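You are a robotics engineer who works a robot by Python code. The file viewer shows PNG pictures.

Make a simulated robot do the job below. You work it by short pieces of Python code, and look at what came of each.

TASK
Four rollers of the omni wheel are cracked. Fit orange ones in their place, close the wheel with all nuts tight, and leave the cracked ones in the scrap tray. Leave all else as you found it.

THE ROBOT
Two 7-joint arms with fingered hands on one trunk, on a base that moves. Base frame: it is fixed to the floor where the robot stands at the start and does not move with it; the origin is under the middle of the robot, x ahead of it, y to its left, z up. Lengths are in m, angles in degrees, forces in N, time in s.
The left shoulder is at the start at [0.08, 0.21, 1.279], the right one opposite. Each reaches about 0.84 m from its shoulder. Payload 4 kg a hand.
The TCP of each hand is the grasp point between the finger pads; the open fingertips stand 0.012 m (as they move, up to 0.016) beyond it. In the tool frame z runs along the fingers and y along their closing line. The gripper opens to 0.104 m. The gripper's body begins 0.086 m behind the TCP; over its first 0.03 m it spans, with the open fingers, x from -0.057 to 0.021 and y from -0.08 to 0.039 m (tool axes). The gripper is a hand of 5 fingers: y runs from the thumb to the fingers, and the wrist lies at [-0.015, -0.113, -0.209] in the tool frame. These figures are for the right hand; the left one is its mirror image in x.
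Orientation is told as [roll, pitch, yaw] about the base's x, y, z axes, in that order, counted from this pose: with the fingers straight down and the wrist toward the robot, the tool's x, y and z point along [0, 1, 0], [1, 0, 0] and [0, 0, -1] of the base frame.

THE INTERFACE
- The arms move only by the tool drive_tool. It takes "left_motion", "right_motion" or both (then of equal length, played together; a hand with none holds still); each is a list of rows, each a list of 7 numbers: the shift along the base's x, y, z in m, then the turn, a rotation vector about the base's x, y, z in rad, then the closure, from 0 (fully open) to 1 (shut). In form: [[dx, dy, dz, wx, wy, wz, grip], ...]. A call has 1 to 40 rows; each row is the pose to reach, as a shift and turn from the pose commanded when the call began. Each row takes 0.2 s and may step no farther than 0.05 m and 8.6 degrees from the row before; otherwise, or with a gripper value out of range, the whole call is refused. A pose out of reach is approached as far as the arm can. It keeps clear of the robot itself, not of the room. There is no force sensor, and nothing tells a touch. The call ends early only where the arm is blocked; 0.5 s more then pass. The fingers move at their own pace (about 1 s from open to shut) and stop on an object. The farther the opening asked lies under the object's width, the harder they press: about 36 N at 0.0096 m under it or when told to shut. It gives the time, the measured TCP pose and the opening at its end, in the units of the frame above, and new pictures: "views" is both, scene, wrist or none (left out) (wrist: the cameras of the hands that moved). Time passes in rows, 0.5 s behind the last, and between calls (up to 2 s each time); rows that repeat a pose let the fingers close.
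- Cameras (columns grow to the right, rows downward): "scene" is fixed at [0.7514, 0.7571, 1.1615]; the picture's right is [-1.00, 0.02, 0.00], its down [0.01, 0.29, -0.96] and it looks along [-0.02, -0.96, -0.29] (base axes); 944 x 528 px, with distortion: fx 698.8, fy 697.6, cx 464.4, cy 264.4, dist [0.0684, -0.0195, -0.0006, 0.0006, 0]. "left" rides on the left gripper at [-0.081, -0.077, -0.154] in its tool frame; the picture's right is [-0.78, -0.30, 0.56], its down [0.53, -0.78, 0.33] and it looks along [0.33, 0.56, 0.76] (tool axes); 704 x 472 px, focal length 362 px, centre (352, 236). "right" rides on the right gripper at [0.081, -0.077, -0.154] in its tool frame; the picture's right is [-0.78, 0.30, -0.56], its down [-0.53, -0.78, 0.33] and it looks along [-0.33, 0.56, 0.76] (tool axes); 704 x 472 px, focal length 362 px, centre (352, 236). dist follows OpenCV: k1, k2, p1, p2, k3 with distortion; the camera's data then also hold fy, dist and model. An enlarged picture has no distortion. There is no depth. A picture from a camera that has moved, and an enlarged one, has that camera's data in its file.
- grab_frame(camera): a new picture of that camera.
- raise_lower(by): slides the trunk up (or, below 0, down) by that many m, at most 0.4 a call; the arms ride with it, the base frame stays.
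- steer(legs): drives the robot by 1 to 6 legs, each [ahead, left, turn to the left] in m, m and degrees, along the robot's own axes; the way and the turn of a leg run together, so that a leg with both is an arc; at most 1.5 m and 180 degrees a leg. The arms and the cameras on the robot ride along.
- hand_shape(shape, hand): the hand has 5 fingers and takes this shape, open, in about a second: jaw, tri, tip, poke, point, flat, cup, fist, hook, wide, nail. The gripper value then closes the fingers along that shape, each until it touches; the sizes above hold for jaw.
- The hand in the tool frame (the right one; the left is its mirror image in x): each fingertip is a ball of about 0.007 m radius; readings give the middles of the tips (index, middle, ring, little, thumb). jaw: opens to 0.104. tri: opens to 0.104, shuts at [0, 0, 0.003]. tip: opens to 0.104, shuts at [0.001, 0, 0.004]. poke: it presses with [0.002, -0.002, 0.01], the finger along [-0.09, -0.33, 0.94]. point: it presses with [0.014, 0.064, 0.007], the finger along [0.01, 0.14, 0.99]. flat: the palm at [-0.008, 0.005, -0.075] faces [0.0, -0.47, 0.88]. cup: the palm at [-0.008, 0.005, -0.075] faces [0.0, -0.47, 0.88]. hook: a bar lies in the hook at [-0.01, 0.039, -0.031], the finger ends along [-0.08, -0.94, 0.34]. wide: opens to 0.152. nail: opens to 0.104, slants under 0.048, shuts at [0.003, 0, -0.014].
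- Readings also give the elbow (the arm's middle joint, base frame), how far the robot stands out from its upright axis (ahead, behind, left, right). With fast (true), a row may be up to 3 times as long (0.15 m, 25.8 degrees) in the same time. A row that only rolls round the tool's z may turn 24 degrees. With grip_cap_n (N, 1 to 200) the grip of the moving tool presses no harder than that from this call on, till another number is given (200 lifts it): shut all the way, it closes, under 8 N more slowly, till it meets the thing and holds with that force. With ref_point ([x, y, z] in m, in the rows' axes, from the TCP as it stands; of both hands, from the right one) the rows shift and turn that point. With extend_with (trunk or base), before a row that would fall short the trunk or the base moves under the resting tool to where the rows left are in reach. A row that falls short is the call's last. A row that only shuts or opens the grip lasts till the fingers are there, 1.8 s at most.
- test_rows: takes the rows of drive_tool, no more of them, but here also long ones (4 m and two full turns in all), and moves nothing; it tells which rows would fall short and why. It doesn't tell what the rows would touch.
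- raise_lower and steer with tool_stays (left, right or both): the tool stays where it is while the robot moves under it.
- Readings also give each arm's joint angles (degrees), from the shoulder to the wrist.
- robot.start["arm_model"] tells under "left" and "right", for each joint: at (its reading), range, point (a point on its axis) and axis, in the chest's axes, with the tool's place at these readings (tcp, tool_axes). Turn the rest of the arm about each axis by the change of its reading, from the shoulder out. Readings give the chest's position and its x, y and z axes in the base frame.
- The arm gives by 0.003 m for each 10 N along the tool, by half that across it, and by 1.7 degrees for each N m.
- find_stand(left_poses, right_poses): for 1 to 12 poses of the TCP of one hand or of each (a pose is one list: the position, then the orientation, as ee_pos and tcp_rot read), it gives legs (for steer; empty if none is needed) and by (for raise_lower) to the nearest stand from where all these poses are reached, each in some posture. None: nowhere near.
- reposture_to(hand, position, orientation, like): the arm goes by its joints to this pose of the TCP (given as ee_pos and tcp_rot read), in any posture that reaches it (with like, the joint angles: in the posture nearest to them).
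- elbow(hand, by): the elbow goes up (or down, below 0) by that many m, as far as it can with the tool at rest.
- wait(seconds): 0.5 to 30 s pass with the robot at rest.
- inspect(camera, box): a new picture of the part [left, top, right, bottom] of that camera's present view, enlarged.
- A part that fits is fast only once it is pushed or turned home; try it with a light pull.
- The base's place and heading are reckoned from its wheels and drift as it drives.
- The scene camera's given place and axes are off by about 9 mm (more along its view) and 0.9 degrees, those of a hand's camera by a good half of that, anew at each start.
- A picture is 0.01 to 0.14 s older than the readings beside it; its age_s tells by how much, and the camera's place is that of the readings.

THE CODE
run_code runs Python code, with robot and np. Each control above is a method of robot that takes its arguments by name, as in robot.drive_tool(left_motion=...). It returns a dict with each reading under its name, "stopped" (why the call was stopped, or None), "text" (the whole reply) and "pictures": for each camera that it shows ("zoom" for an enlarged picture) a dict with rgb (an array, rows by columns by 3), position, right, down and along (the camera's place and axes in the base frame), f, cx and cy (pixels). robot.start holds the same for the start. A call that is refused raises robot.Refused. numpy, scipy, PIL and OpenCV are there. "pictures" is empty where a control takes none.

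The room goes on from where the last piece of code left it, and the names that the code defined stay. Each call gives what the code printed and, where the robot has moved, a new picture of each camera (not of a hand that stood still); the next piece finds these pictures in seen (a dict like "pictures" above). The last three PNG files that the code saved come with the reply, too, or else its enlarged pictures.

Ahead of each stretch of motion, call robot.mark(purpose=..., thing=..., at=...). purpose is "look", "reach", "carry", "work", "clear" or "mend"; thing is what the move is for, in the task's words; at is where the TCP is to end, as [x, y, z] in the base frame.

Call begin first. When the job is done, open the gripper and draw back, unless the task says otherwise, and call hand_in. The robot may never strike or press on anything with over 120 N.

Request:
begin()

```text
The code runs in /workdir/runs/start0.
time: 0.0
left_ee_pos: [0.5766, 0.1799, 1.126]
left_tcp_rot: [0.0, 0.0, 0.0]
left_grip_width: 0.1035
left_shape: jaw
left_fingertips: [[-0.0056, 0.0577, 0.0026], [0.0115, 0.0592, 0.0043], [0.0282, 0.0608, -0.0003], [0.0427, 0.0564, -0.0183], [0.0003, -0.0592, 0.0024]]
left_joint angles: [0.5, 52.3, -3.7, 92.8, 1.4, -108.0, 3.6]
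left_elbow: [0.3055, 0.2105, 1.0796]
right_ee_pos: [0.3391, -0.2606, 1.0385]
right_tcp_rot: [0.0, 0.1, -0.1]
right_grip_width: 0.1036
right_shape: jaw
right_fingertips: [[0.0057, 0.0582, 0.0029], [-0.0104, 0.059, 0.0038], [-0.0275, 0.0591, -0.0004], [-0.0429, 0.0571, -0.0189], [0.0003, -0.0593, 0.0021]]
right_joint angles: [9.3, 8.9, 15.9, 141.5, 14.1, -115.3, -15.6]
right_elbow: [0.107, -0.2104, 0.9761]
trunk travel left (down, up): [-0.654, 0.186]
robot x, y, heading: [-0.0039, 0.0005, 0.2]
stands out: [0.652, 0.27, 0.275, 0.323]
chest position: [0.0032, -0.0003, 1.2782]
chest axes: [[1.0, 0.0, -0.0023], [0.0, 1.0, 0.0001], [0.0023, -0.0001, 1.0]]
at 0 s; pictures: scene, right, left
```

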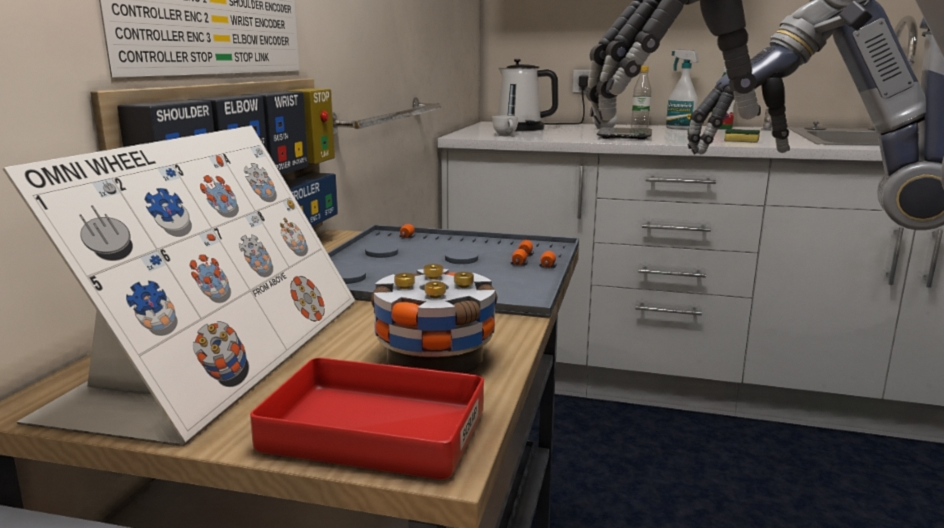

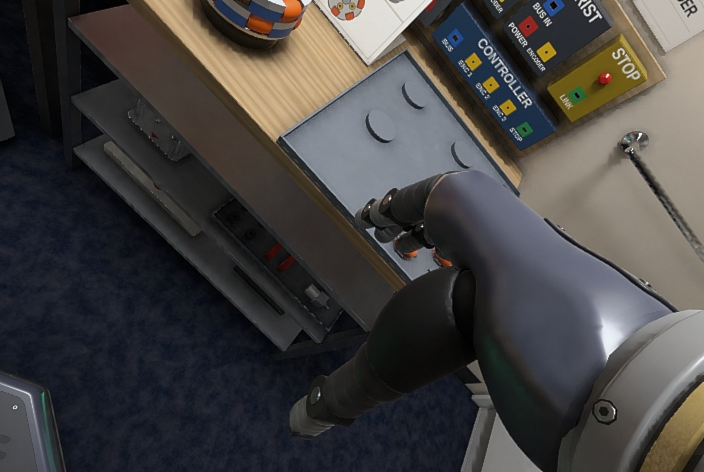

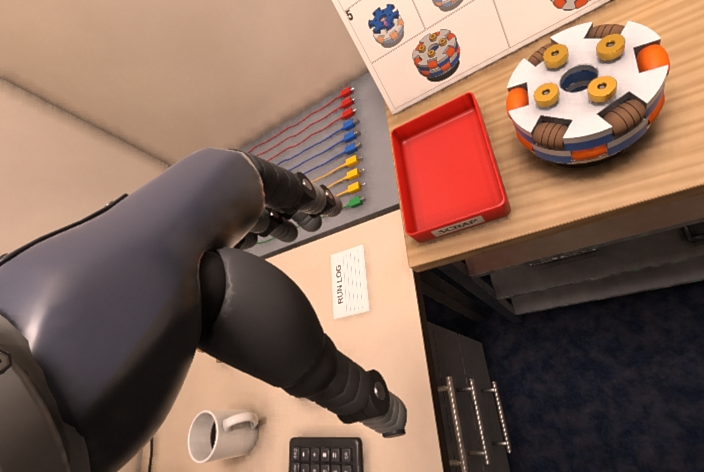

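```python
from PIL import Image
import json
print(robot.start.keys())
for k,v in robot.start['pictures'].items():
    print(k,{a:b for a,b in v.items() if a!='rgb'})
print(json.dumps(robot.start['arm_model'])[:4000])
def save(p,name):
    Image.fromarray(np.asarray(p['rgb']).astype(np.uint8)).save(name)
r=robot.inspect(camera='scene',box=[0,120,360,440]); zg=r['pictures']['zoom']; save(zg,'a.png')
r=robot.inspect(camera='scene',box=[355,245,515,385]); zw=r['pictures']['zoom']; save(zw,'b.png')
r=robot.inspect(camera='left',box=[490,5,690,185]); zl=r['pictures']['zoom']; save(zl,'c.png')
print({a:b for a,b in zl.items() if a!='rgb'}, zl['rgb'].shape)
```

```text
dict_keys(['stopped', 'text', 'time', 'left_ee_pos', 'left_tcp_rot', 'left_grip_width', 'left_shape', 'left_fingertips', 'left_joint angles', 'left_elbow', 'right_ee_pos', 'right_tcp_rot', 'right_grip_width', 'right_shape', 'right_fingertips', 'right_joint angles', 'right_elbow', 'trunk travel left (down, up)', 'robot x, y, heading', 'stands out', 'chest position', 'chest axes', 'pictures', 'arm_model'])
scene {'position': array([0.7514, 0.7571, 1.1615]), 'right': array([-0.9997,  0.0239,  0.    ]), 'down': array([ 0.0069,  0.2888, -0.9574]), 'along': array([-0.0229, -0.9571, -0.2889]), 'f': 698.8, 'cx': 464.4, 'cy': 264.4, 'fy': 697.6, 'dist': array([ 0.0684, -0.0195, -0.0006,  0.0006,  0.    ]), 'model': 'radial', 'age_s': 0.049}
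right {'position': array([ 0.2617, -0.1798,  1.1928]), 'right': array([ 0.2949, -0.7772,  0.5558]), 'down': array([-0.7778, -0.5331, -0.3329]), 'along': array([ 0.5551, -0.3342, -0.7618]), 'f': 361.9, 'cx': 352.0, 'cy': 236.0, 'age_s': 0.043}
left {'position': array([0.5002, 0.0994, 1.2796]), 'right': array([-0.2971, -0.7753, -0.5572]), 'down': array([-0.7778,  0.5351, -0.3297]), 'along': array([ 0.5539,  0.3355, -0.7621]), 'f': 361.9, 'cx': 352.0, 'cy': 236.0, 'age_s': 0.027}
{"left": {"at": [0.54, 52.29, -3.73, 92.85, 1.37, -108.01, 3.59], "range": [[-107.0, 107.0], [-66.0, 124.0], [-147.0, 147.0], [2.0, 147.0], [-164.0, 164.0], [-115.0, 115.0], [-172.0, 172.0]], "point": [[0.0769, 0.2102, 0.0702], [0.0771, 0.2102, 0.0002], [0.1484, 0.2108, -0.0546], [0.3026, 0.2136, -0.1985], [0.3408, 0.2078, -0.1084], [0.4569, 0.1957, 0.0589], [0.4992, 0.1956, 0.0032]], "axis": [[-0.0023, 0.0001, 1.0], [0.0094, -1.0, 0.0002], [-0.7925, -0.0074, 0.6098], [-0.0302, -0.9982, -0.0514], [-0.569, 0.0594, -0.8202], [-0.0499, -0.998, -0.0377], [-0.6046, 0.0001, 0.7965]], "slides": [false, false, false, false, false, false, false], "tcp": [0.5711, 0.1806, -0.1499], "tool_axes": [[0.0, 1.0, -0.0002], [1.0, 0.0, 0.0035], [0.0035, -0.0002, -1.0]]}, "right": {"at": [9.32, 8.87, 15.87, 141.53, 14.09, -115.27, -15.61], "range": [[-107.0, 107.0], [-66.0, 124.0], [-147.0, 147.0], [2.0, 147.0], [-164.0, 164.0], [-115.0, 115.0], [-172.0, 172.0]], "point": [[0.0769, -0.2098, 0.0703], [0.0771, -0.2098, 0.0003], [0.091, -0.2121, -0.0886], [0.1055, -0.2089, -0.299], [0.1314, -0.2253, -0.2059], [0.2201, -0.2751, -0.029], [0.2624, -0.2752, -0.0848]], "axis": [[0.0023, -0.0001, -1.0], [-0.162, -0.9868, -0.0002], [0.1544, -0.0251, -0.9877], [-0.4223, -0.9054, -0.043], [0.4348, -0.244, 0.8668], [-0.216, -0.9628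, -0.1627], [0.6049, -0.0011, -0.7963]], "slides": [false, false, false, false, false, false, false], "tcp": [0.3344, -0.2603, -0.2378], "tool_axes": [[0.0018, 1.0, -0.0001], [1.0, -0.0018, 0.0039], [0.0039, -0.0001, -1.0]]}}
{'position': array([0.5002, 0.0994, 1.2796]), 'right': array([-0.2971, -0.7753, -0.5572]), 'down': array([-0.7778,  0.5351, -0.3297]), 'along': array([ 0.5539,  0.3355, -0.7621]), 'f': 948.9, 'cx': -219.0, 'cy': 605.7, 'age_s': 0.027} (472, 704, 3)
at 0 s; pictures: a.png, b.png, c.png
```

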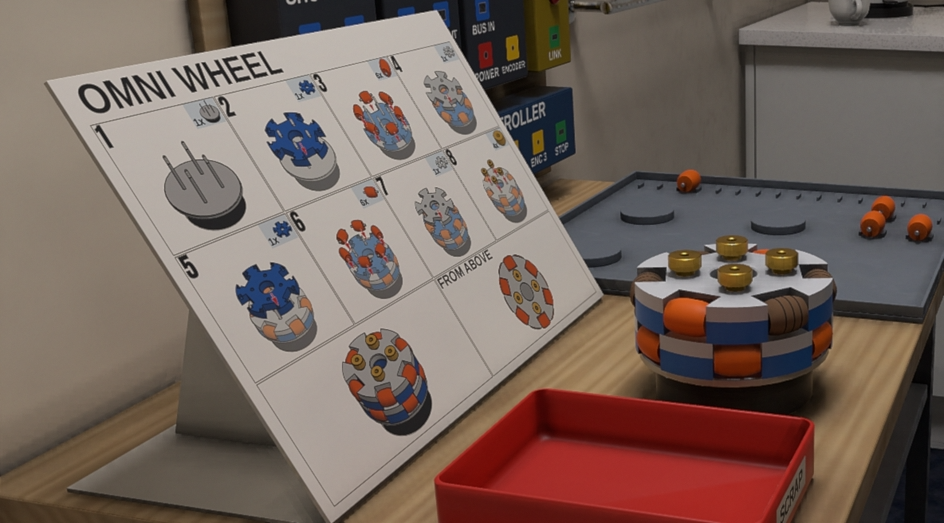

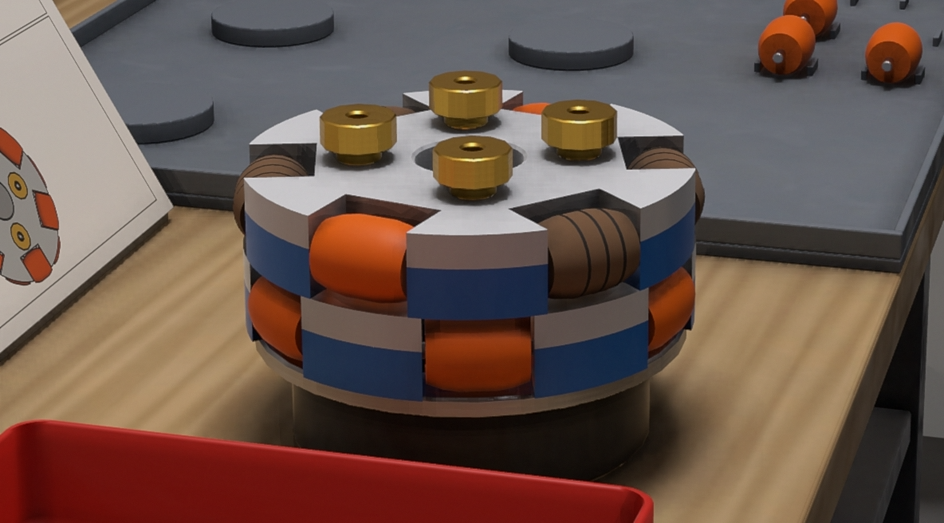

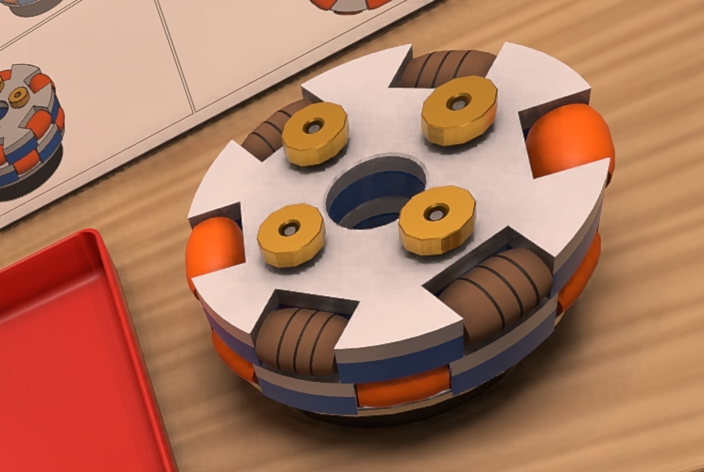

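```python
r=robot.inspect(camera='scene',box=[130,140,320,250]); save(r['pictures']['zoom'],'a.png')
r=robot.inspect(camera='scene',box=[110,200,340,340]); save(r['pictures']['zoom'],'b.png')
r=robot.inspect(camera='scene',box=[330,195,590,320]); zm=r['pictures']['zoom']; save(zm,'c.png')
```

```text
at 0 s; pictures: a.png, b.png, c.png
```

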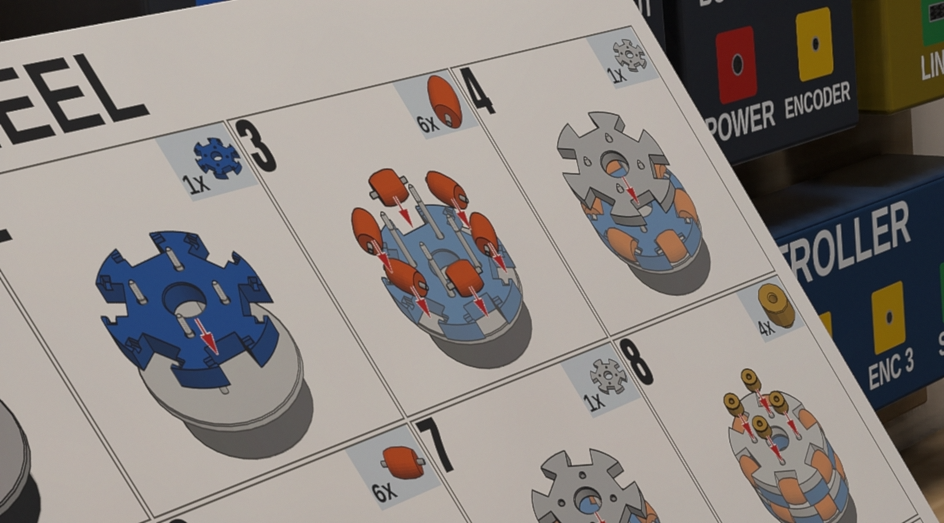

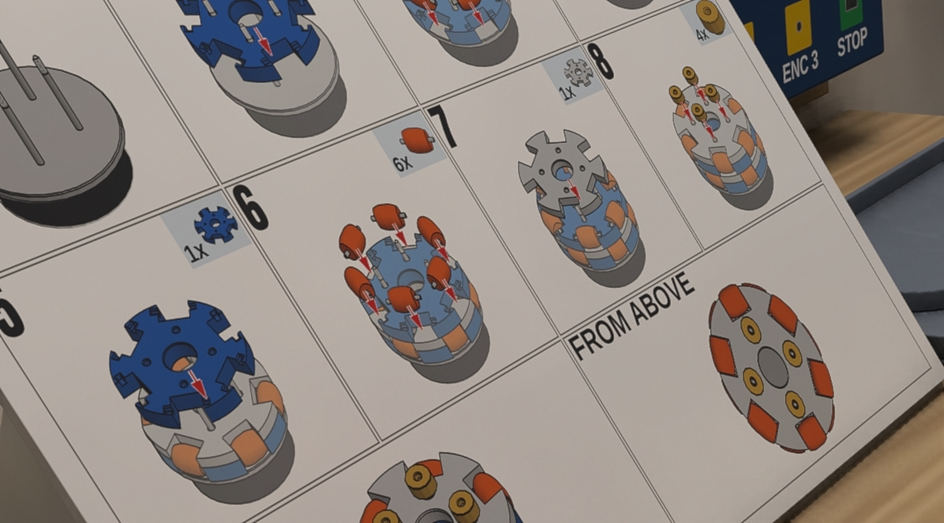

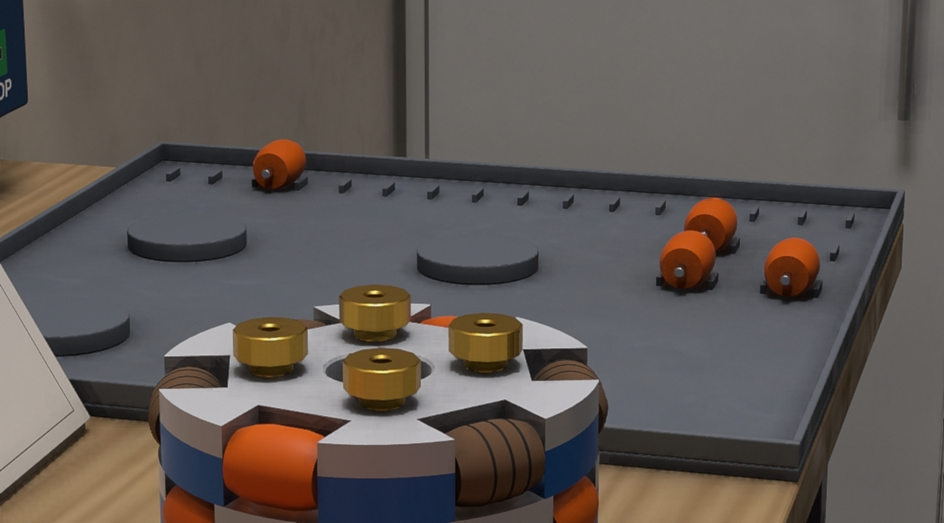

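```python
r=robot.inspect(camera='scene',box=[490,225,590,285]); zm2=r['pictures']['zoom']; save(zm2,'a.png')
r=robot.inspect(camera='right',box=[260,40,540,300]); zr=r['pictures']['zoom']; save(zr,'b.png')
r=robot.inspect(camera='scene',box=[180,265,340,395]); save(r['pictures']['zoom'],'c.png')
```

```text
at 0 s; pictures: a.png, b.png, c.png
```

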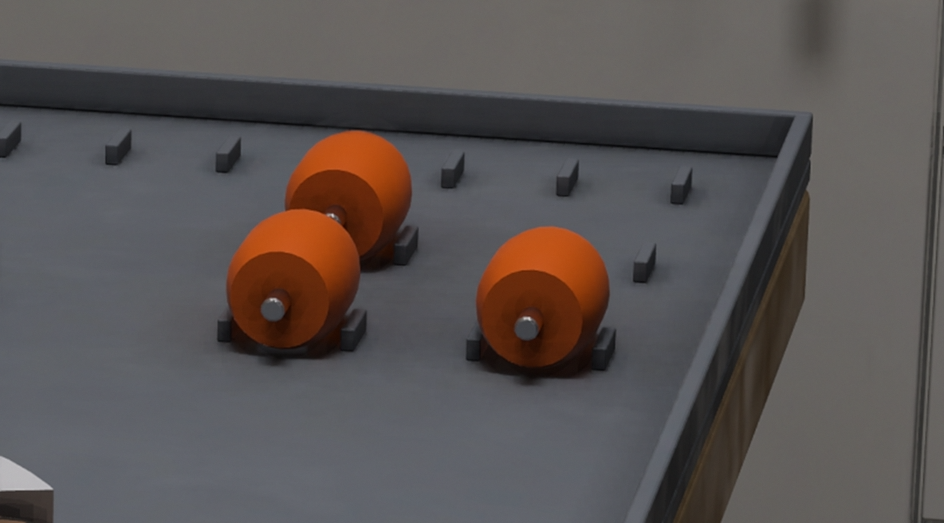

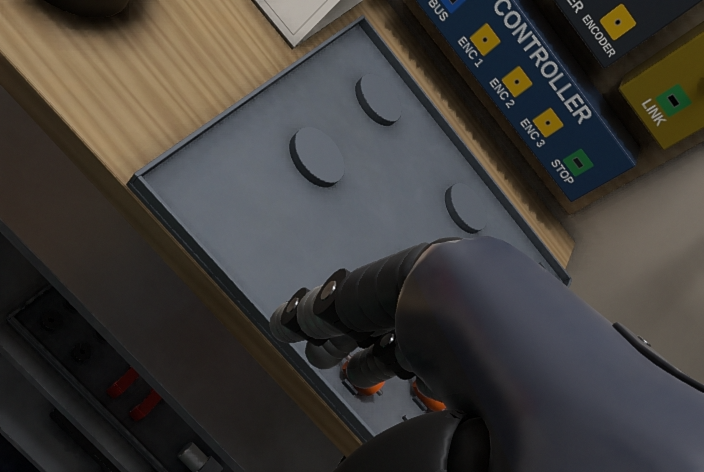

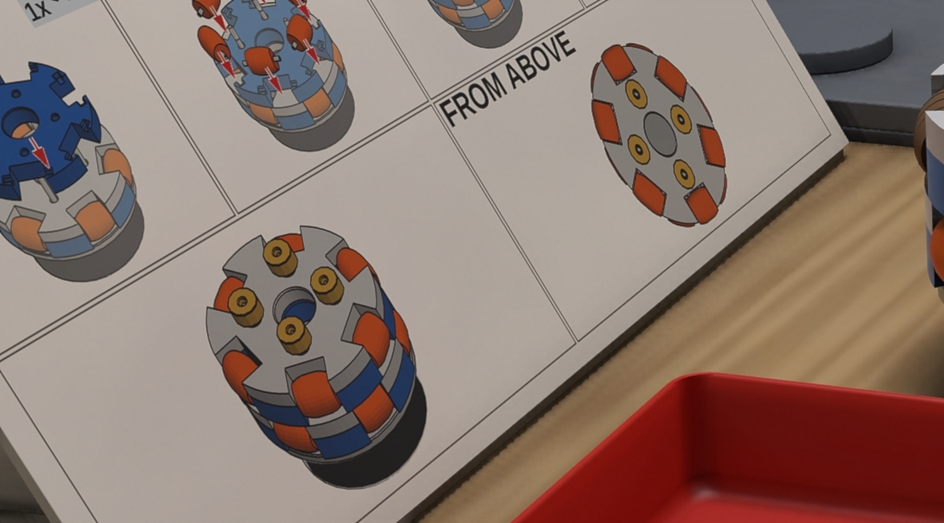

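```python
import cv2
from scipy.spatial.transform import Rotation as Rot
from scipy.optimize import least_squares
def camR(p): return np.array([p['right'],p['down'],p['along']],float)
def ray(p,u,v):
    fy=p.get('fy',p['f'])
    if p.get('dist') is not None:
        K=np.array([[p['f'],0,p['cx']],[0,fy,p['cy']],[0,0,1]])
        x,y=cv2.undistortPoints(np.array([[[u,v]]],float),K,np.array(p['dist'],float))[0,0]
    else: x,y=(u-p['cx'])/p['f'],(v-p['cy'])/fy
    d=camR(p).T@np.array([x,y,1.]); return np.array(p['position'],float),d/np.linalg.norm(d)
def proj(p,X):
    X=np.atleast_2d(X); c=(X-np.array(p['position']))@camR(p).T
    x,y=c[:,0]/c[:,2],c[:,1]/c[:,2]
    if p.get('dist') is not None:
        k1,k2,p1,p2,k3=p['dist']; r2=x*x+y*y; s=1+k1*r2+k2*r2*r2
        x,y=x*s+2*p1*x*y+p2*(r2+2*x*x), y*s+p1*(r2+2*y*y)+2*p2*x*y
    return np.stack([p['f']*x+p['cx'],p.get('fy',p['f'])*y+p['cy']],1)
def tri(*obs):
    A=np.zeros((3,3));b=np.zeros(3);R=[]
    for p,u,v in obs:
        o,d=ray(p,u,v);M=np.eye(3)-np.outer(d,d);A+=M;b+=M@o;R.append((o,M))
    X=np.linalg.solve(A,b);return X,[round(float(np.linalg.norm(M@(X-o))),4) for o,M in R]
def onz(p,u,v,z):
    o,d=ray(p,u,v);return o+d*(z-o[2])/d[2]
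np.set_printoptions(precision=4,suppress=True,linewidth=150)
print({a:b for a,b in zw.items() if a!='rgb'})
for n,s,l in [('far',(465,80),(459,103)),('left',(358,114),(314,126)),('right',(579,109),(436,213)),('near',(472,147),(290,229))]:
    print(n,tri((zw,*s),(zl,*l)))
S0=robot.start['pictures']['scene'];L0=robot.start['pictures']['left'];R0=robot.start['pictures']['right']
print('pedestal',tri((zm,478,256),(zr,319,155)))
print('ped2',tri((zm,187,234),(zr,468,206)))
print('mat corner',tri((zm,801,441),(zr,135,176)))
print('tray corner',tri((S0,482,378),(L0,508,203)),tri((S0,453,444),(L0,410,239)),tri((S0,316,358),(L0,472,93)),tri((S0,251,415),(L0,391,131)))
```

```text
{'position': array([0.7514, 0.7571, 1.1615]), 'right': array([-0.9997,  0.0239,  0.    ]), 'down': array([ 0.0069,  0.2888, -0.9574]), 'along': array([-0.0229, -0.9571, -0.2889]), 'f': 2610.7, 'cx': 581.5, 'cy': 72.5, 'age_s': 0.049}
far (array([ 0.7753, -0.0858,  0.9093]), [0.0065, 0.0065])
left (array([ 0.8091, -0.0484,  0.9098]), [0.0067, 0.0067])
right (array([ 0.7381, -0.0518,  0.9094]), [0.0067, 0.0067])
near (array([ 0.772 , -0.0146,  0.9093]), [0.0067, 0.0067])
pedestal (array([ 0.7276, -0.3144,  0.8481]), [0.0046, 0.0046])
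ped2 (array([ 0.8777, -0.5186,  0.8071]), [0.0011, 0.0011])
mat corner (array([ 0.6054, -0.1957,  0.8107]), [0.0029, 0.0029])
tray corner (array([0.7216, 0.0793, 0.8337]), [0.0059, 0.0059]) (array([0.7535, 0.2125, 0.8356]), [0.0059, 0.0059]) (array([0.9049, 0.0291, 0.8375]), [0.0061, 0.0061]) (array([0.9427, 0.1585, 0.8396]), [0.0072, 0.0072])
at 0 s; pictures: none, as the robot has not moved
```

```python
print(robot.start['text'][:1500])
r=robot.inspect(camera='scene',box=[570,20,810,160]); zf=r['pictures']['zoom']; save(zf,'a.png')
print(r['text'][:300])
for n,p,u,v,z in [('bench corner',L0,412,266,0.80),('bench edge',L0,700,188,0.80),('desk edge1',L0,414,275,0.75),('desk edge2',L0,440,470,0.75),('bench edge r',R0,128,3,0.8),('bench edge r2',R0,280,155,.8),('bench edge r3',R0,390,280,.8),('board corner',S0,183,442,0.80),('board corner2',S0,355,298,0.80),('board corner L',L0,391,113,0.8),('board corner R',R0,370,65,0.8)]:
    print(n,onz(p,u,v,z))
for n,u,v in [('r1',685,260),('r2',791,265),('r3',710,222),('r4',278,163)]:
    print(n,onz(zm,u,v,0.82))
for n,u,v in [('p1',478,256),('p2',187,234),('p3',60,320)]:
    print(n,onz(zm,u,v,0.815))
for n,u,v in [('p1',319,155),('p2',468,206),('p3',381,97)]:
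    print(n,onz(zr,u,v,0.815))
```

```text
time: 0.0
left_ee_pos: [0.5766, 0.1799, 1.126]
left_tcp_rot: [0.0, 0.0, 0.0]
left_grip_width: 0.1035
left_shape: jaw
left_fingertips: [[-0.0056, 0.0577, 0.0026], [0.0115, 0.0592, 0.0043], [0.0282, 0.0608, -0.0003], [0.0427, 0.0564, -0.0183], [0.0003, -0.0592, 0.0024]]
left_joint angles: [0.5, 52.3, -3.7, 92.8, 1.4, -108.0, 3.6]
left_elbow: [0.3055, 0.2105, 1.0796]
right_ee_pos: [0.3391, -0.2606, 1.0385]
right_tcp_rot: [0.0, 0.1, -0.1]
right_grip_width: 0.1036
right_shape: jaw
right_fingertips: [[0.0057, 0.0582, 0.0029], [-0.0104, 0.059, 0.0038], [-0.0275, 0.0591, -0.0004], [-0.0429, 0.0571, -0.0189], [0.0003, -0.0593, 0.0021]]
right_joint angles: [9.3, 8.9, 15.9, 141.5, 14.1, -115.3, -15.6]
right_elbow: [0.107, -0.2104, 0.9761]
trunk travel left (down, up): [-0.654, 0.186]
robot x, y, heading: [-0.0039, 0.0005, 0.2]
stands out: [0.652, 0.27, 0.275, 0.323]
chest position: [0.0032, -0.0003, 1.2782]
chest axes: [[1.0, 0.0, -0.0023], [0.0, 1.0, 0.0001], [0.0023, -0.0001, 1.0]]
3.75 times; it has an f, cx and cy of its own
bench corner [0.7396 0.2361 0.8   ]
bench edge [ 0.6422 -0.0845  0.8   ]
desk edge1 [0.7488 0.2538 0.75  ]
desk edge2 [0.4901 0.3344 0.75  ]
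bench edge r [0.6465 0.0361 0.8   ]
bench edge r2 [ 0.5918 -0.2095  0.8   ]
bench edge r3 [ 0.5212 -0.4336  0.8   ]
board corner [1.0082 0.1468 0.8   ]
board corner2 [ 0.8957 -0.2649  0.8   ]
board corner L [1.0312 0.1467 0.8   ]
board corner R [ 0.8999 -0.2622  0.8   ]
r1 [ 0.6284 -0.4161  0.82  ]
r2 [ 0.5786 -0.4064  0.82  ]
r3 [ 0.6089 -0.4849  0.82  ]
r4 [ 0.8349 -0.6138  0.82  ]
p1 [ 0.7276 -0.4428  0.815 ]
p2 [ 0.874  -0.4865  0.815 ]
p3 [ 0.9185 -0.3431  0.815 ]
p1 [ 0.7642 -0.3245  0.815 ]
p2 [ 0.867  -0.5126  0.815 ]
p3 [ 0.9099 -0.3654  0.815 ]
at 0 s; pictures: a.png
```

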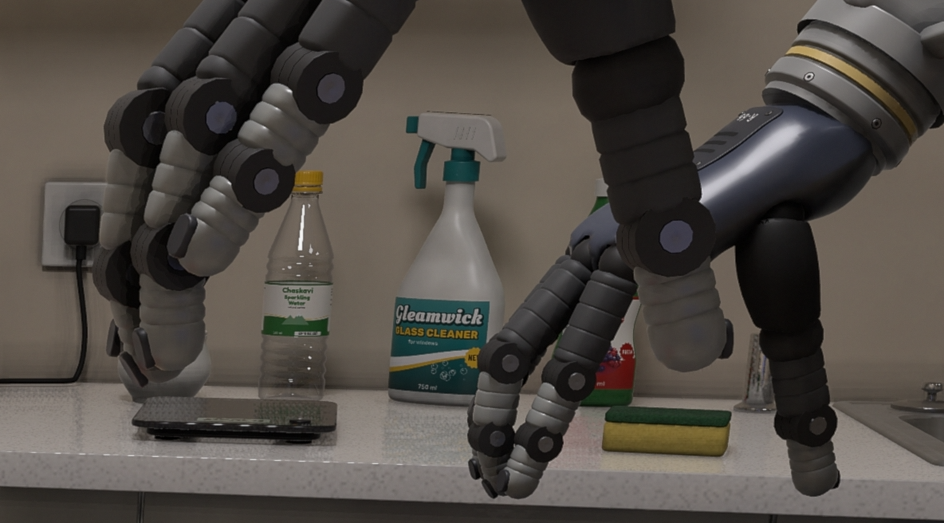

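```python
from PIL import ImageDraw
B0=np.array([[0,1,0],[1,0,0],[0,0,-1.]]).T
def toolR(rpy): return Rot.from_euler('xyz',rpy,degrees=True).as_matrix()@B0
def rpy_of(R): return Rot.from_matrix(R@B0.T).as_euler('xyz',degrees=True)
def tips(r,h):
    return np.array(r[h+'_ee_pos'])+np.array(r[h+'_fingertips'])@toolR(r[h+'_tcp_rot']).T
def overlay(p,pts,name,rad=None,scale=1,lines=None):
    im=Image.fromarray(np.asarray(p['rgb']).astype(np.uint8))
    if scale!=1: im=im.resize((im.width*scale,im.height*scale),Image.LANCZOS)
    d=ImageDraw.Draw(im)
    if pts is not None:
      for X in np.atleast_2d(pts):
        u,v=(proj(p,X)[0]+0.5)*scale-0.5
        d.line([u-4,v,u+4,v],fill=(0,255,0));d.line([u,v-4,u,v+4],fill=(0,255,0))
        if rad:
            rr=rad*p['f']*scale/((X-p['position'])@np.array(p['along']))
            d.ellipse([u-rr,v-rr,u+rr,v+rr],outline=(0,255,0))
    for L in (lines or []):
        uv=(proj(p,np.array(L))+0.5)*scale-0.5
        d.line([tuple(a) for a in uv],fill=(0,255,0))
    im.save(name)
st=robot.start
overlay(zf,np.vstack([tips(st,'left'),tips(st,'right')]),'a.png',0.007)
r=robot.inspect(camera='left',box=[200,140,500,460]); zlf=r['pictures']['zoom']; overlay(zlf,tips(st,'left'),'b.png',0.007)
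r=robot.inspect(camera='right',box=[200,140,500,460]); zrf=r['pictures']['zoom']; overlay(zrf,tips(st,'right'),'c.png',0.007)
print(proj(zf,tips(st,'left')),proj(zf,tips(st,'right')))
```

```text
[[112.3055 300.2082]
 [120.6955 313.798 ]
 [130.3574 296.7394]
 [172.2128 208.4704]
 [653.7264 300.2225]] [[492.0383 457.9958]
 [476.1329 455.217 ]
 [462.776  439.3191]
 [459.4456 388.4015]
 [786.9316 452.8483]]
at 0 s; pictures: a.png, b.png, c.png
```

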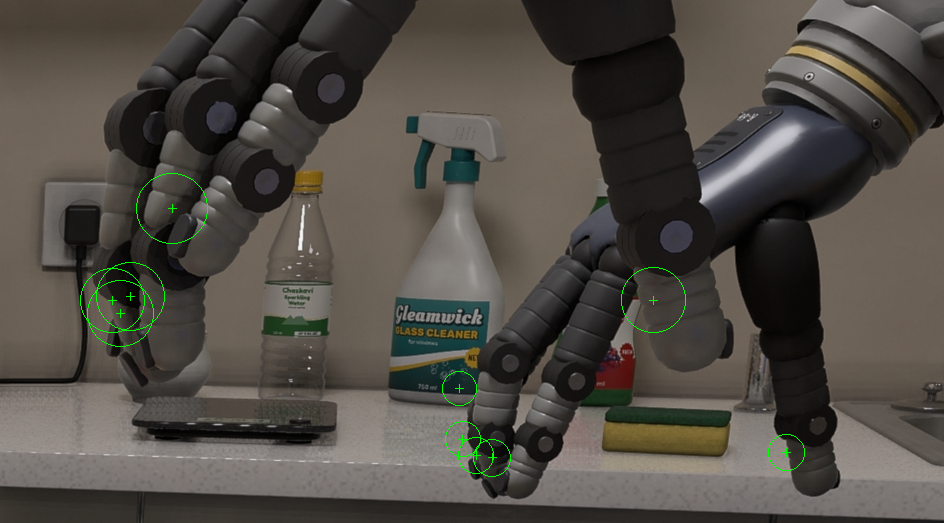

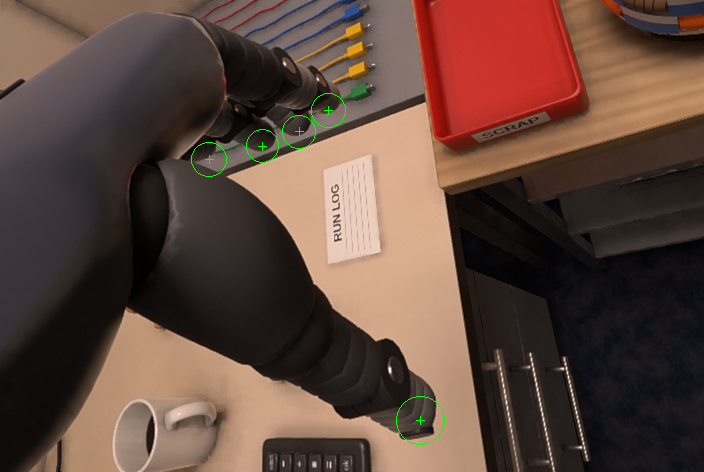

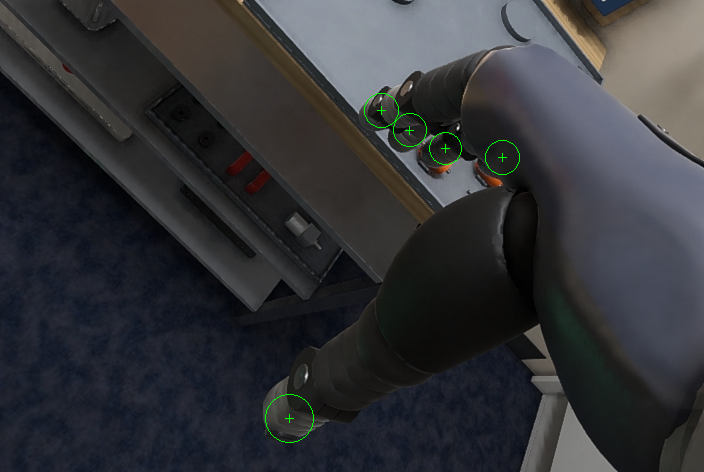

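```python
AM=robot.start['arm_model']
def fk(h,q,full=False):
    m=AM[h];R=np.eye(3);t=np.zeros(3);pts=[];axs=[]
    for i in range(7):
        a=np.array(m['axis'][i]);a=a/np.linalg.norm(a);p=np.array(m['point'][i])
        pts.append(R@p+t);axs.append(R@a)
        Ri=Rot.from_rotvec(a*np.radians(q[i]-m['at'][i])).as_matrix()
        t=t+R@(p-Ri@p);R=R@Ri
    P=R@np.array(m['tcp'])+t;RT=R@np.array(m['tool_axes']).T
    return (P,RT,np.array(pts),np.array(axs)) if full else (P,RT)
def ik(h,P,R,q0,margin=4,it=60):
    lim=np.array(AM[h]['range']);lo=lim[:,0]+margin;hi=lim[:,1]-margin;q=np.clip(np.array(q0,float),lo,hi)
    for k in range(it):
        p,r,pts,axs=fk(h,q,True)
        e=np.r_[P-p,0.3*Rot.from_matrix(R@r.T).as_rotvec()]
        if np.linalg.norm(e)<3e-4 and k>0: return q,True
        J=np.vstack([np.cross(axs,p-pts).T,0.3*axs.T])
        mid=(lo+hi)/2;u=(q-mid)/((hi-lo)/2)
        W=np.diag(1/(1+20*u**8))
        Ji=W@J.T@np.linalg.inv(J@W@J.T+1e-4*np.eye(6))
        dq=Ji@e+(np.eye(7)-Ji@J)@(-0.05*u**5)*(k<10)
        dq=np.degrees(dq);dq*=min(1,10/np.abs(dq).max());q=np.clip(q+dq,lo,hi)
    return q,False
def yawrange(h,P,q0):
    q,ok=ik(h,P,toolR([0,0,0]),q0,it=150)
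    if not ok: return None
    out=[]
    for s in(-1,1):
        qq=q.copy();y=0
        while abs(y)<200:
            qq,ok=ik(h,P,toolR([0,0,y+s*10]),qq,it=25)
            if not ok:break
            y+=s*10
        out.append(y)
    return out,q.round()
for dz in(-0.38,-0.48,-0.55):
  for x in(0.40,0.47,0.54):
    for y in(0.1,0.0,-0.1):
        print(dz,x,y,yawrange('right',np.array([x,y,dz]),AM['right']['at']))
```

```text
-0.38 0.4 0.1 ([-130, 200], array([-38.,  21., -21.,  89., -24., -89.,  56.]))
-0.38 0.4 0.0 ([-160, 200], array([-28.,   7., -16., 105., -23., -84.,  41.]))
-0.38 0.4 -0.1 ([-180, 200], array([-18.,  -5.,  -6., 115., -15., -77.,  23.]))
-0.38 0.47 0.1 ([-90, 150], array([-35.,  29., -17.,  78., -20., -82.,  50.]))
-0.38 0.47 0.0 ([-140, 200], array([-26.,  17., -11.,  94., -19., -80.,  36.]))
-0.38 0.47 -0.1 ([-170, 200], array([-17.,   8.,  -2., 103., -11., -76.,  18.]))
-0.38 0.54 0.1 ([-60, 110], array([-33.,  38., -13.,  64., -18., -75.,  46.]))
-0.38 0.54 0.0 ([-100, 130], array([-24.,  27.,  -7.,  80., -16., -75.,  31.]))
-0.38 0.54 -0.1 ([-130, 140], array([-16.,  20.,   1.,  89., -10., -73.,  15.]))
-0.48 0.4 0.1 ([-90, 160], array([-36.,  17., -25.,  75., -26., -73.,  65.]))
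-0.48 0.4 0.0 ([-140, 200], array([-24.,   1., -19.,  90., -26., -66.,  49.]))
-0.48 0.4 -0.1 ([-170, 200], array([-13., -10.,  -9., 100., -18., -56.,  27.]))
-0.48 0.47 0.1 ([-60, 130], array([-35.,  25., -18.,  64., -23., -66.,  59.]))
-0.48 0.47 0.0 ([-110, 150], array([-25.,  12., -12.,  80., -22., -62.,  43.]))
-0.48 0.47 -0.1 ([-150, 190], array([-15.,   3.,  -4.,  89., -13., -57.,  23.]))
-0.48 0.54 0.1 ([-40, 90], array([-34.,  36., -13.,  48., -22., -58.,  54.]))
-0.48 0.54 0.0 ([-70, 110], array([-25.,  23.,  -7.,  65., -19., -58.,  38.]))
-0.48 0.54 -0.1 ([-100, 110], array([-16.,  16.,   1.,  75., -11., -55.,  19.]))
-0.55 0.4 0.1 ([-60, 140], array([-35.,  18., -29.,  61., -28., -62.,  74.]))
-0.55 0.4 0.0 ([-120, 170], array([-20.,   2., -23.,  77., -30., -54.,  57.]))
-0.55 0.4 -0.1 ([-160, 200], array([ -9.,  -9., -13.,  86., -21., -44.,  32.]))
-0.55 0.47 0.1 ([-40, 100], array([-36.,  26., -20.,  49., -26., -54.,  68.]))
-0.55 0.47 0.0 ([-80, 120], array([-24.,  12., -14.,  66., -25., -50.,  50.]))
-0.55 0.47 -0.1 ([-120, 130], array([-14.,   3.,  -5.,  75., -16., -44.,  27.]))
-0.55 0.54 0.1 ([-20, 70], array([-36.,  39., -14.,  29., -26., -45.,  64.]))
-0.55 0.54 0.0 ([-50, 90], array([-25.,  24.,  -8.,  50., -23., -45.,  45.]))
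-0.55 0.54 -0.1 ([-80, 90], array([-15.,  16.,  -0.,  61., -14., -42.,  23.]))
at 0 s; pictures: none, as the robot has not moved
```

```python
r=robot.inspect(camera='right',box=[0,330,212,472]); zb=r['pictures']['zoom']; save(zb,'a.png')
for z in(0.15,0.25,0.35,0.45):
    print(z,[onz(R0,u,v,z)[:2] for u,v in[(0,372),(47,388),(63,470)]])
U=np.array([np.cos(np.radians(-17)),np.sin(np.radians(-17)),0]);V=np.array([-U[1],U[0],0])
for z in(0.6,0.65):
    X=onz(L0,450,380,z);print('handle',X@U,X@V)
print(robot.find_stand(right_poses=[[0.773,-0.05,0.9,0,0,-70],[0.773,-0.05,0.9,0,0,120],[0.835,-0.614,0.82,0,0,-17],[0.83,0.12,0.85,0,0,0]]))
```

```text
0.15 [array([ 0.2441, -0.0181]), array([ 0.2464, -0.106 ]), array([ 0.1272, -0.2226])]
0.25 [array([ 0.2458, -0.0336]), array([ 0.2479, -0.1131]), array([ 0.1401, -0.2185])]
0.35 [array([ 0.2475, -0.0491]), array([ 0.2493, -0.1202]), array([ 0.153 , -0.2144])]
0.45 [array([ 0.2492, -0.0646]), array([ 0.2508, -0.1273]), array([ 0.1659, -0.2103])]
handle 0.48692528406330077 0.48316872797187244
handle 0.48415575841733033 0.4653738700755486
{'stopped': None, 'text': 'legs: [[0.3, -0.075, 0.0], [0.0, 0.0, 15.0]]\nby: -0.1', 'legs': [[0.3, -0.075, 0.0], [0.0, 0.0, 15.0]], 'by': -0.1, 'pictures': {}}
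at 0 s; pictures: scene, a.png
```

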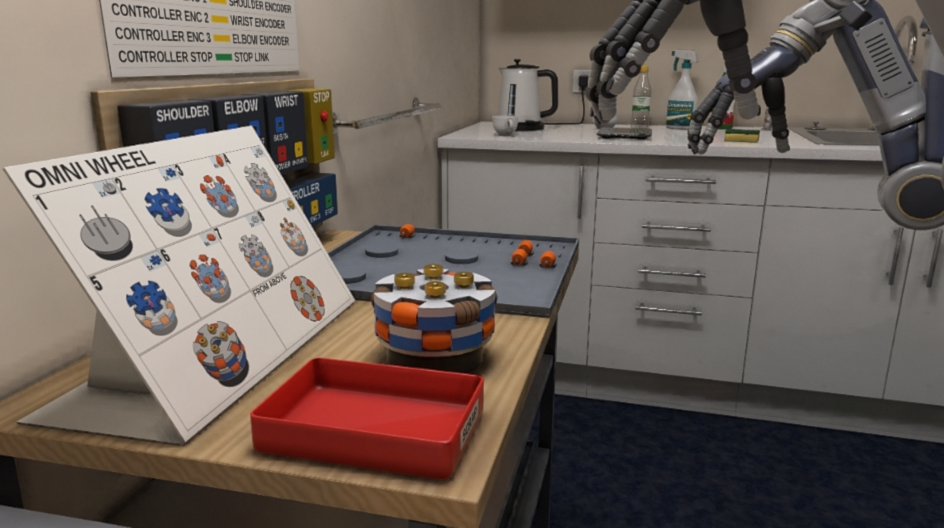

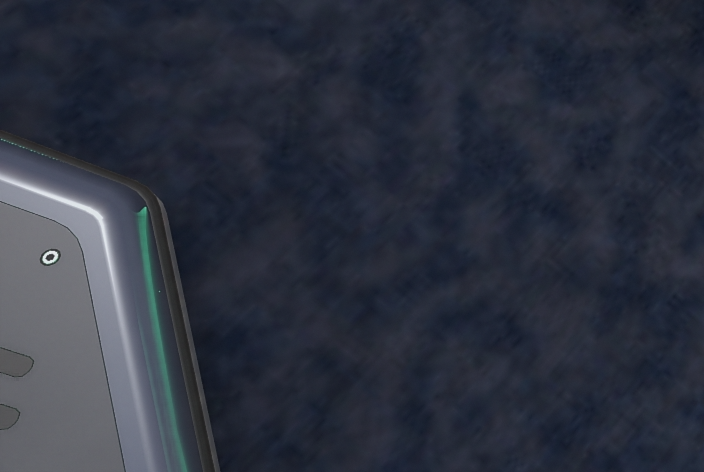

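```python
K0={}
K0['l_wheel']=robot.inspect(camera='left',box=[500,15,676,170])['pictures']['zoom']
K0['s_wheel']=robot.inspect(camera='scene',box=[356,262,514,350])['pictures']['zoom']
K0['s_tray']=robot.inspect(camera='scene',box=[240,345,500,490])['pictures']['zoom']
K0['l_tray']=robot.inspect(camera='left',box=[340,85,560,275])['pictures']['zoom']
for y in(-10,-100,80):
    print(y,ik('right',np.array([0.628,-0.509,-0.46]),toolR([0,0,y]),AM['right']['at'],it=150))
robot.mark(purpose='reach',thing='omni wheel',at=[0.59,-0.32,1.04])
r1=robot.steer(legs=[[0.306,0.022,-10]])
print(r1['text'])
```

```text
-10 (array([ 29.0053,  54.9941,  26.0351,  20.6928,   2.5705, -43.1721, -41.7232]), True)
-100 (array([ 19.9521,  70.5585,  16.3562,   6.    , -59.3065, -62.2392, 102.4664]), False)
80 (array([  41.3614,   85.5587,   14.1846,    6.    ,   18.2661,  -70.4373, -128.4823]), False)
time: 2.9
left_ee_pos: [0.9022, 0.075, 1.1273]
left_tcp_rot: [0.0, 0.1, -9.9]
left_grip_width: 0.1035
left_shape: jaw
left_fingertips: [[-0.0056, 0.0577, 0.0026], [0.0115, 0.0592, 0.0043], [0.0282, 0.0608, -0.0003], [0.0427, 0.0564, -0.0183], [0.0003, -0.0592, 0.0024]]
left_joint angles: [0.5, 52.3, -3.7, 92.8, 1.4, -108.1, 3.6]
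left_elbow: [0.6431, 0.1516, 1.0805]
right_ee_pos: [0.5944, -0.3194, 1.0385]
right_tcp_rot: [-0.1, 0.1, -9.8]
right_grip_width: 0.1036
right_shape: jaw
right_fingertips: [[0.0057, 0.0582, 0.0029], [-0.0104, 0.059, 0.0038], [-0.0275, 0.0591, -0.0004], [-0.0429, 0.0571, -0.0189], [0.0003, -0.0593, 0.0021]]
right_joint angles: [9.3, 9.0, 15.8, 141.5, 14.1, -115.4, -15.6]
right_elbow: [0.3744, -0.231, 0.9808]
trunk travel left (down, up): [-0.654, 0.186]
robot x, y, heading: [0.3012, -0.0052, -9.7]
stands out: [0.652, 0.27, 0.275, 0.323]
chest position: [0.3069, -0.0065, 1.2788]
chest axes: [[0.9855, -0.1694, -0.0024], [0.1694, 0.9855, 0.0002], [0.0023, -0.0006, 1.0]]
at 3 s; pictures: scene, right, left, 018_zoom.png, 019_zoom.png, 020_zoom.png
```

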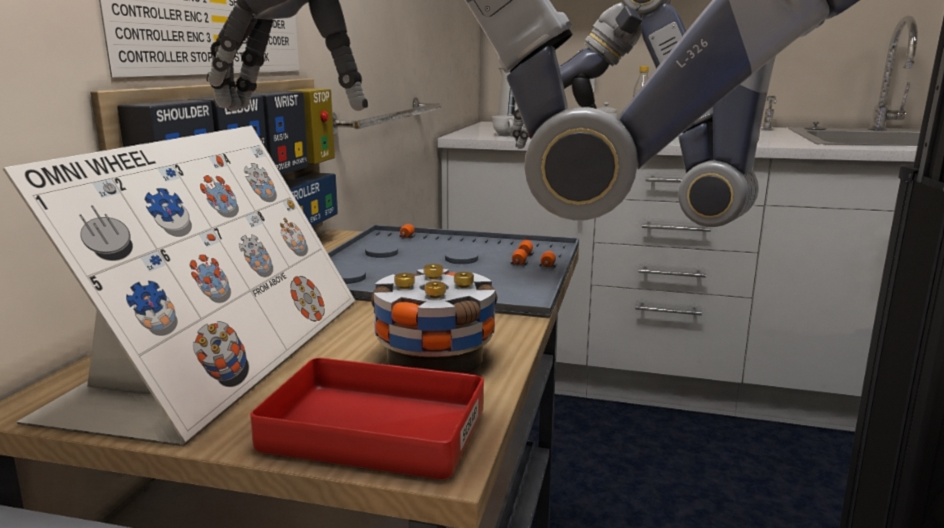

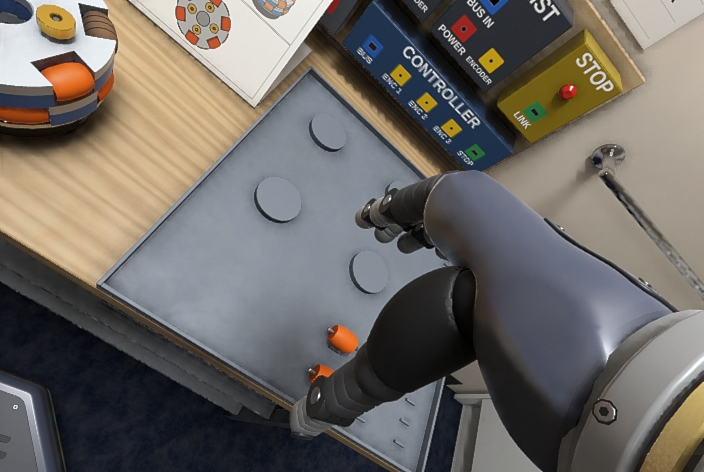

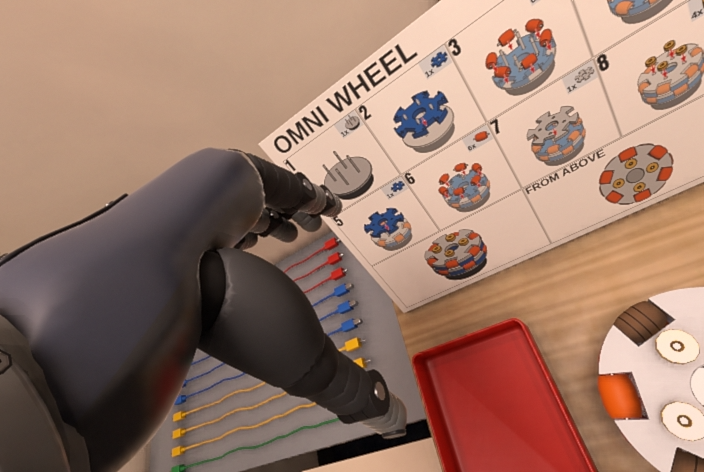

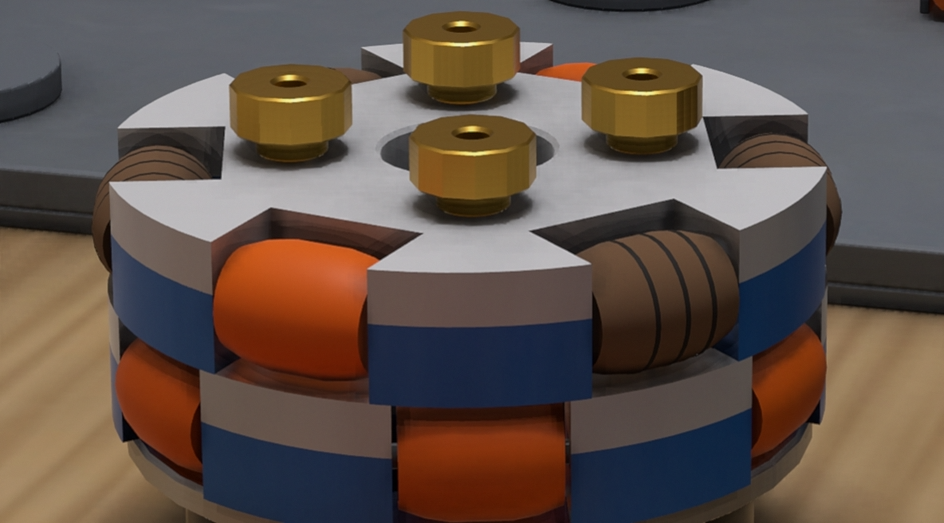

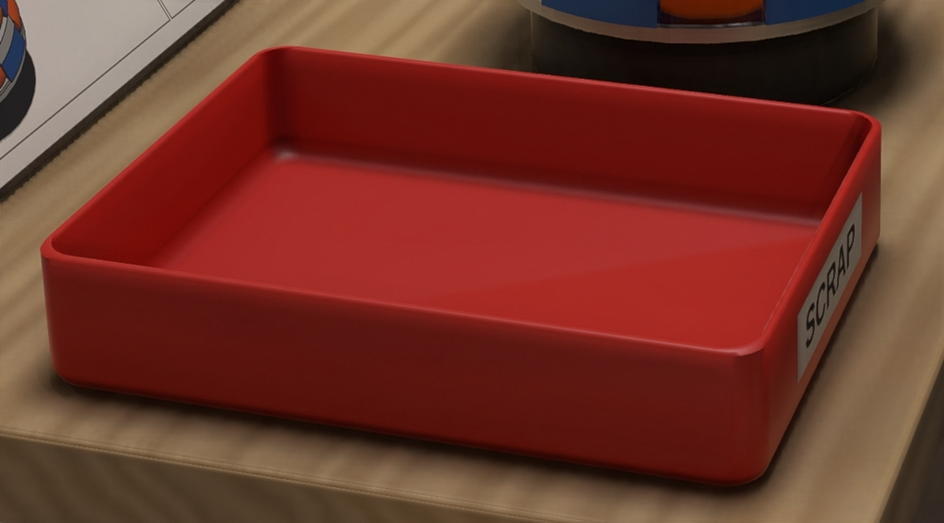

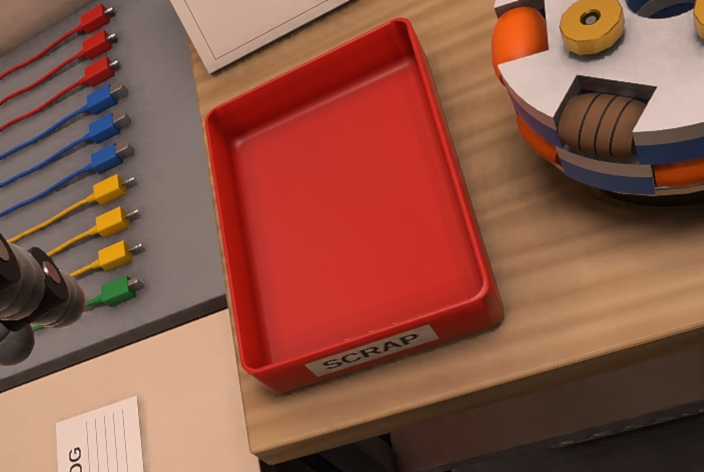

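```python
S1,L1,R1=seen['scene'],seen['left'],seen['right']
K1={}
K1['l_wheel']=robot.inspect(camera='left',box=[580,280,704,472])['pictures']['zoom']; save(K1['l_wheel'],'a.png')
K1['r_wheel']=robot.inspect(camera='right',box=[0,0,180,120])['pictures']['zoom']; save(K1['r_wheel'],'b.png')
save(K0['l_wheel'],'c.png')
K1['s_tips']=robot.inspect(camera='scene',box=[200,30,380,130])['pictures']['zoom']
K1['r_mat']=robot.inspect(camera='right',box=[80,50,450,400])['pictures']['zoom']
K1['r_rol']=robot.inspect(camera='right',box=[280,300,440,410])['pictures']['zoom']
K1['l_guide']=robot.inspect(camera='left',box=[340,0,704,290])['pictures']['zoom']
```

```text
at 3 s; pictures: a.png, b.png, c.png
```

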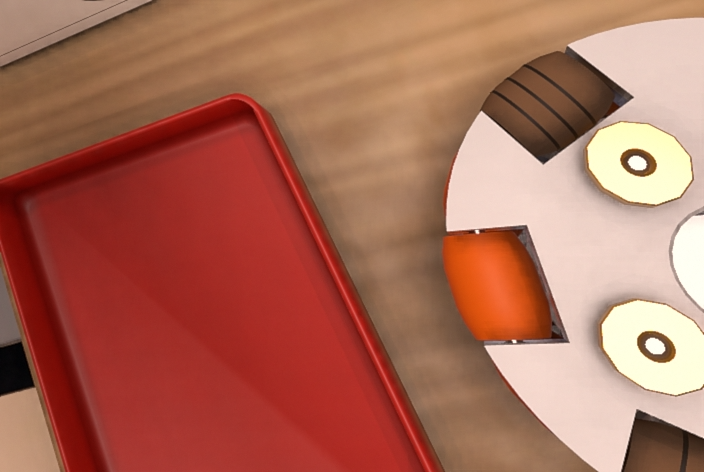

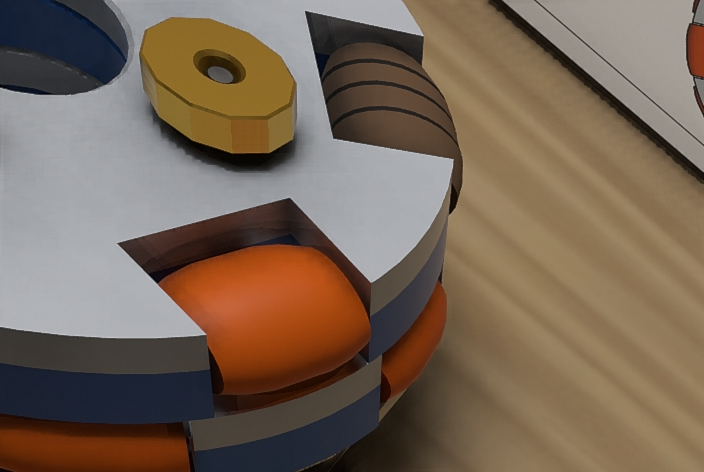

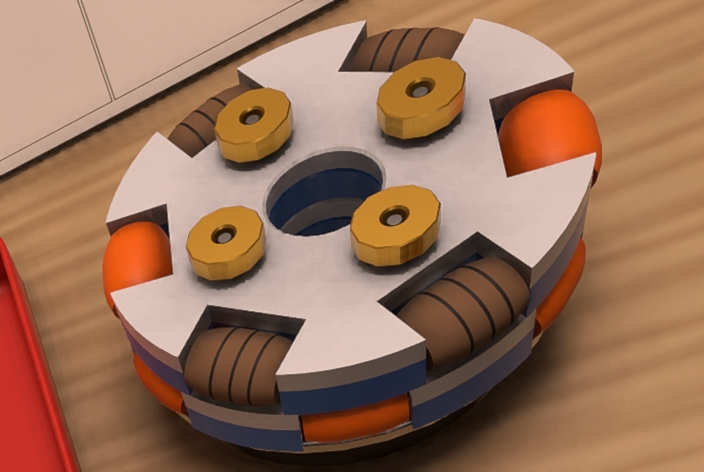

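```python
overlay(K1['s_tips'],tips(r1,'left'),'a.png',0.007); save(K1['r_rol'],'b.png'); save(K1['l_guide'],'c.png')
```

```text
at 3 s; pictures: a.png, b.png, c.png
```

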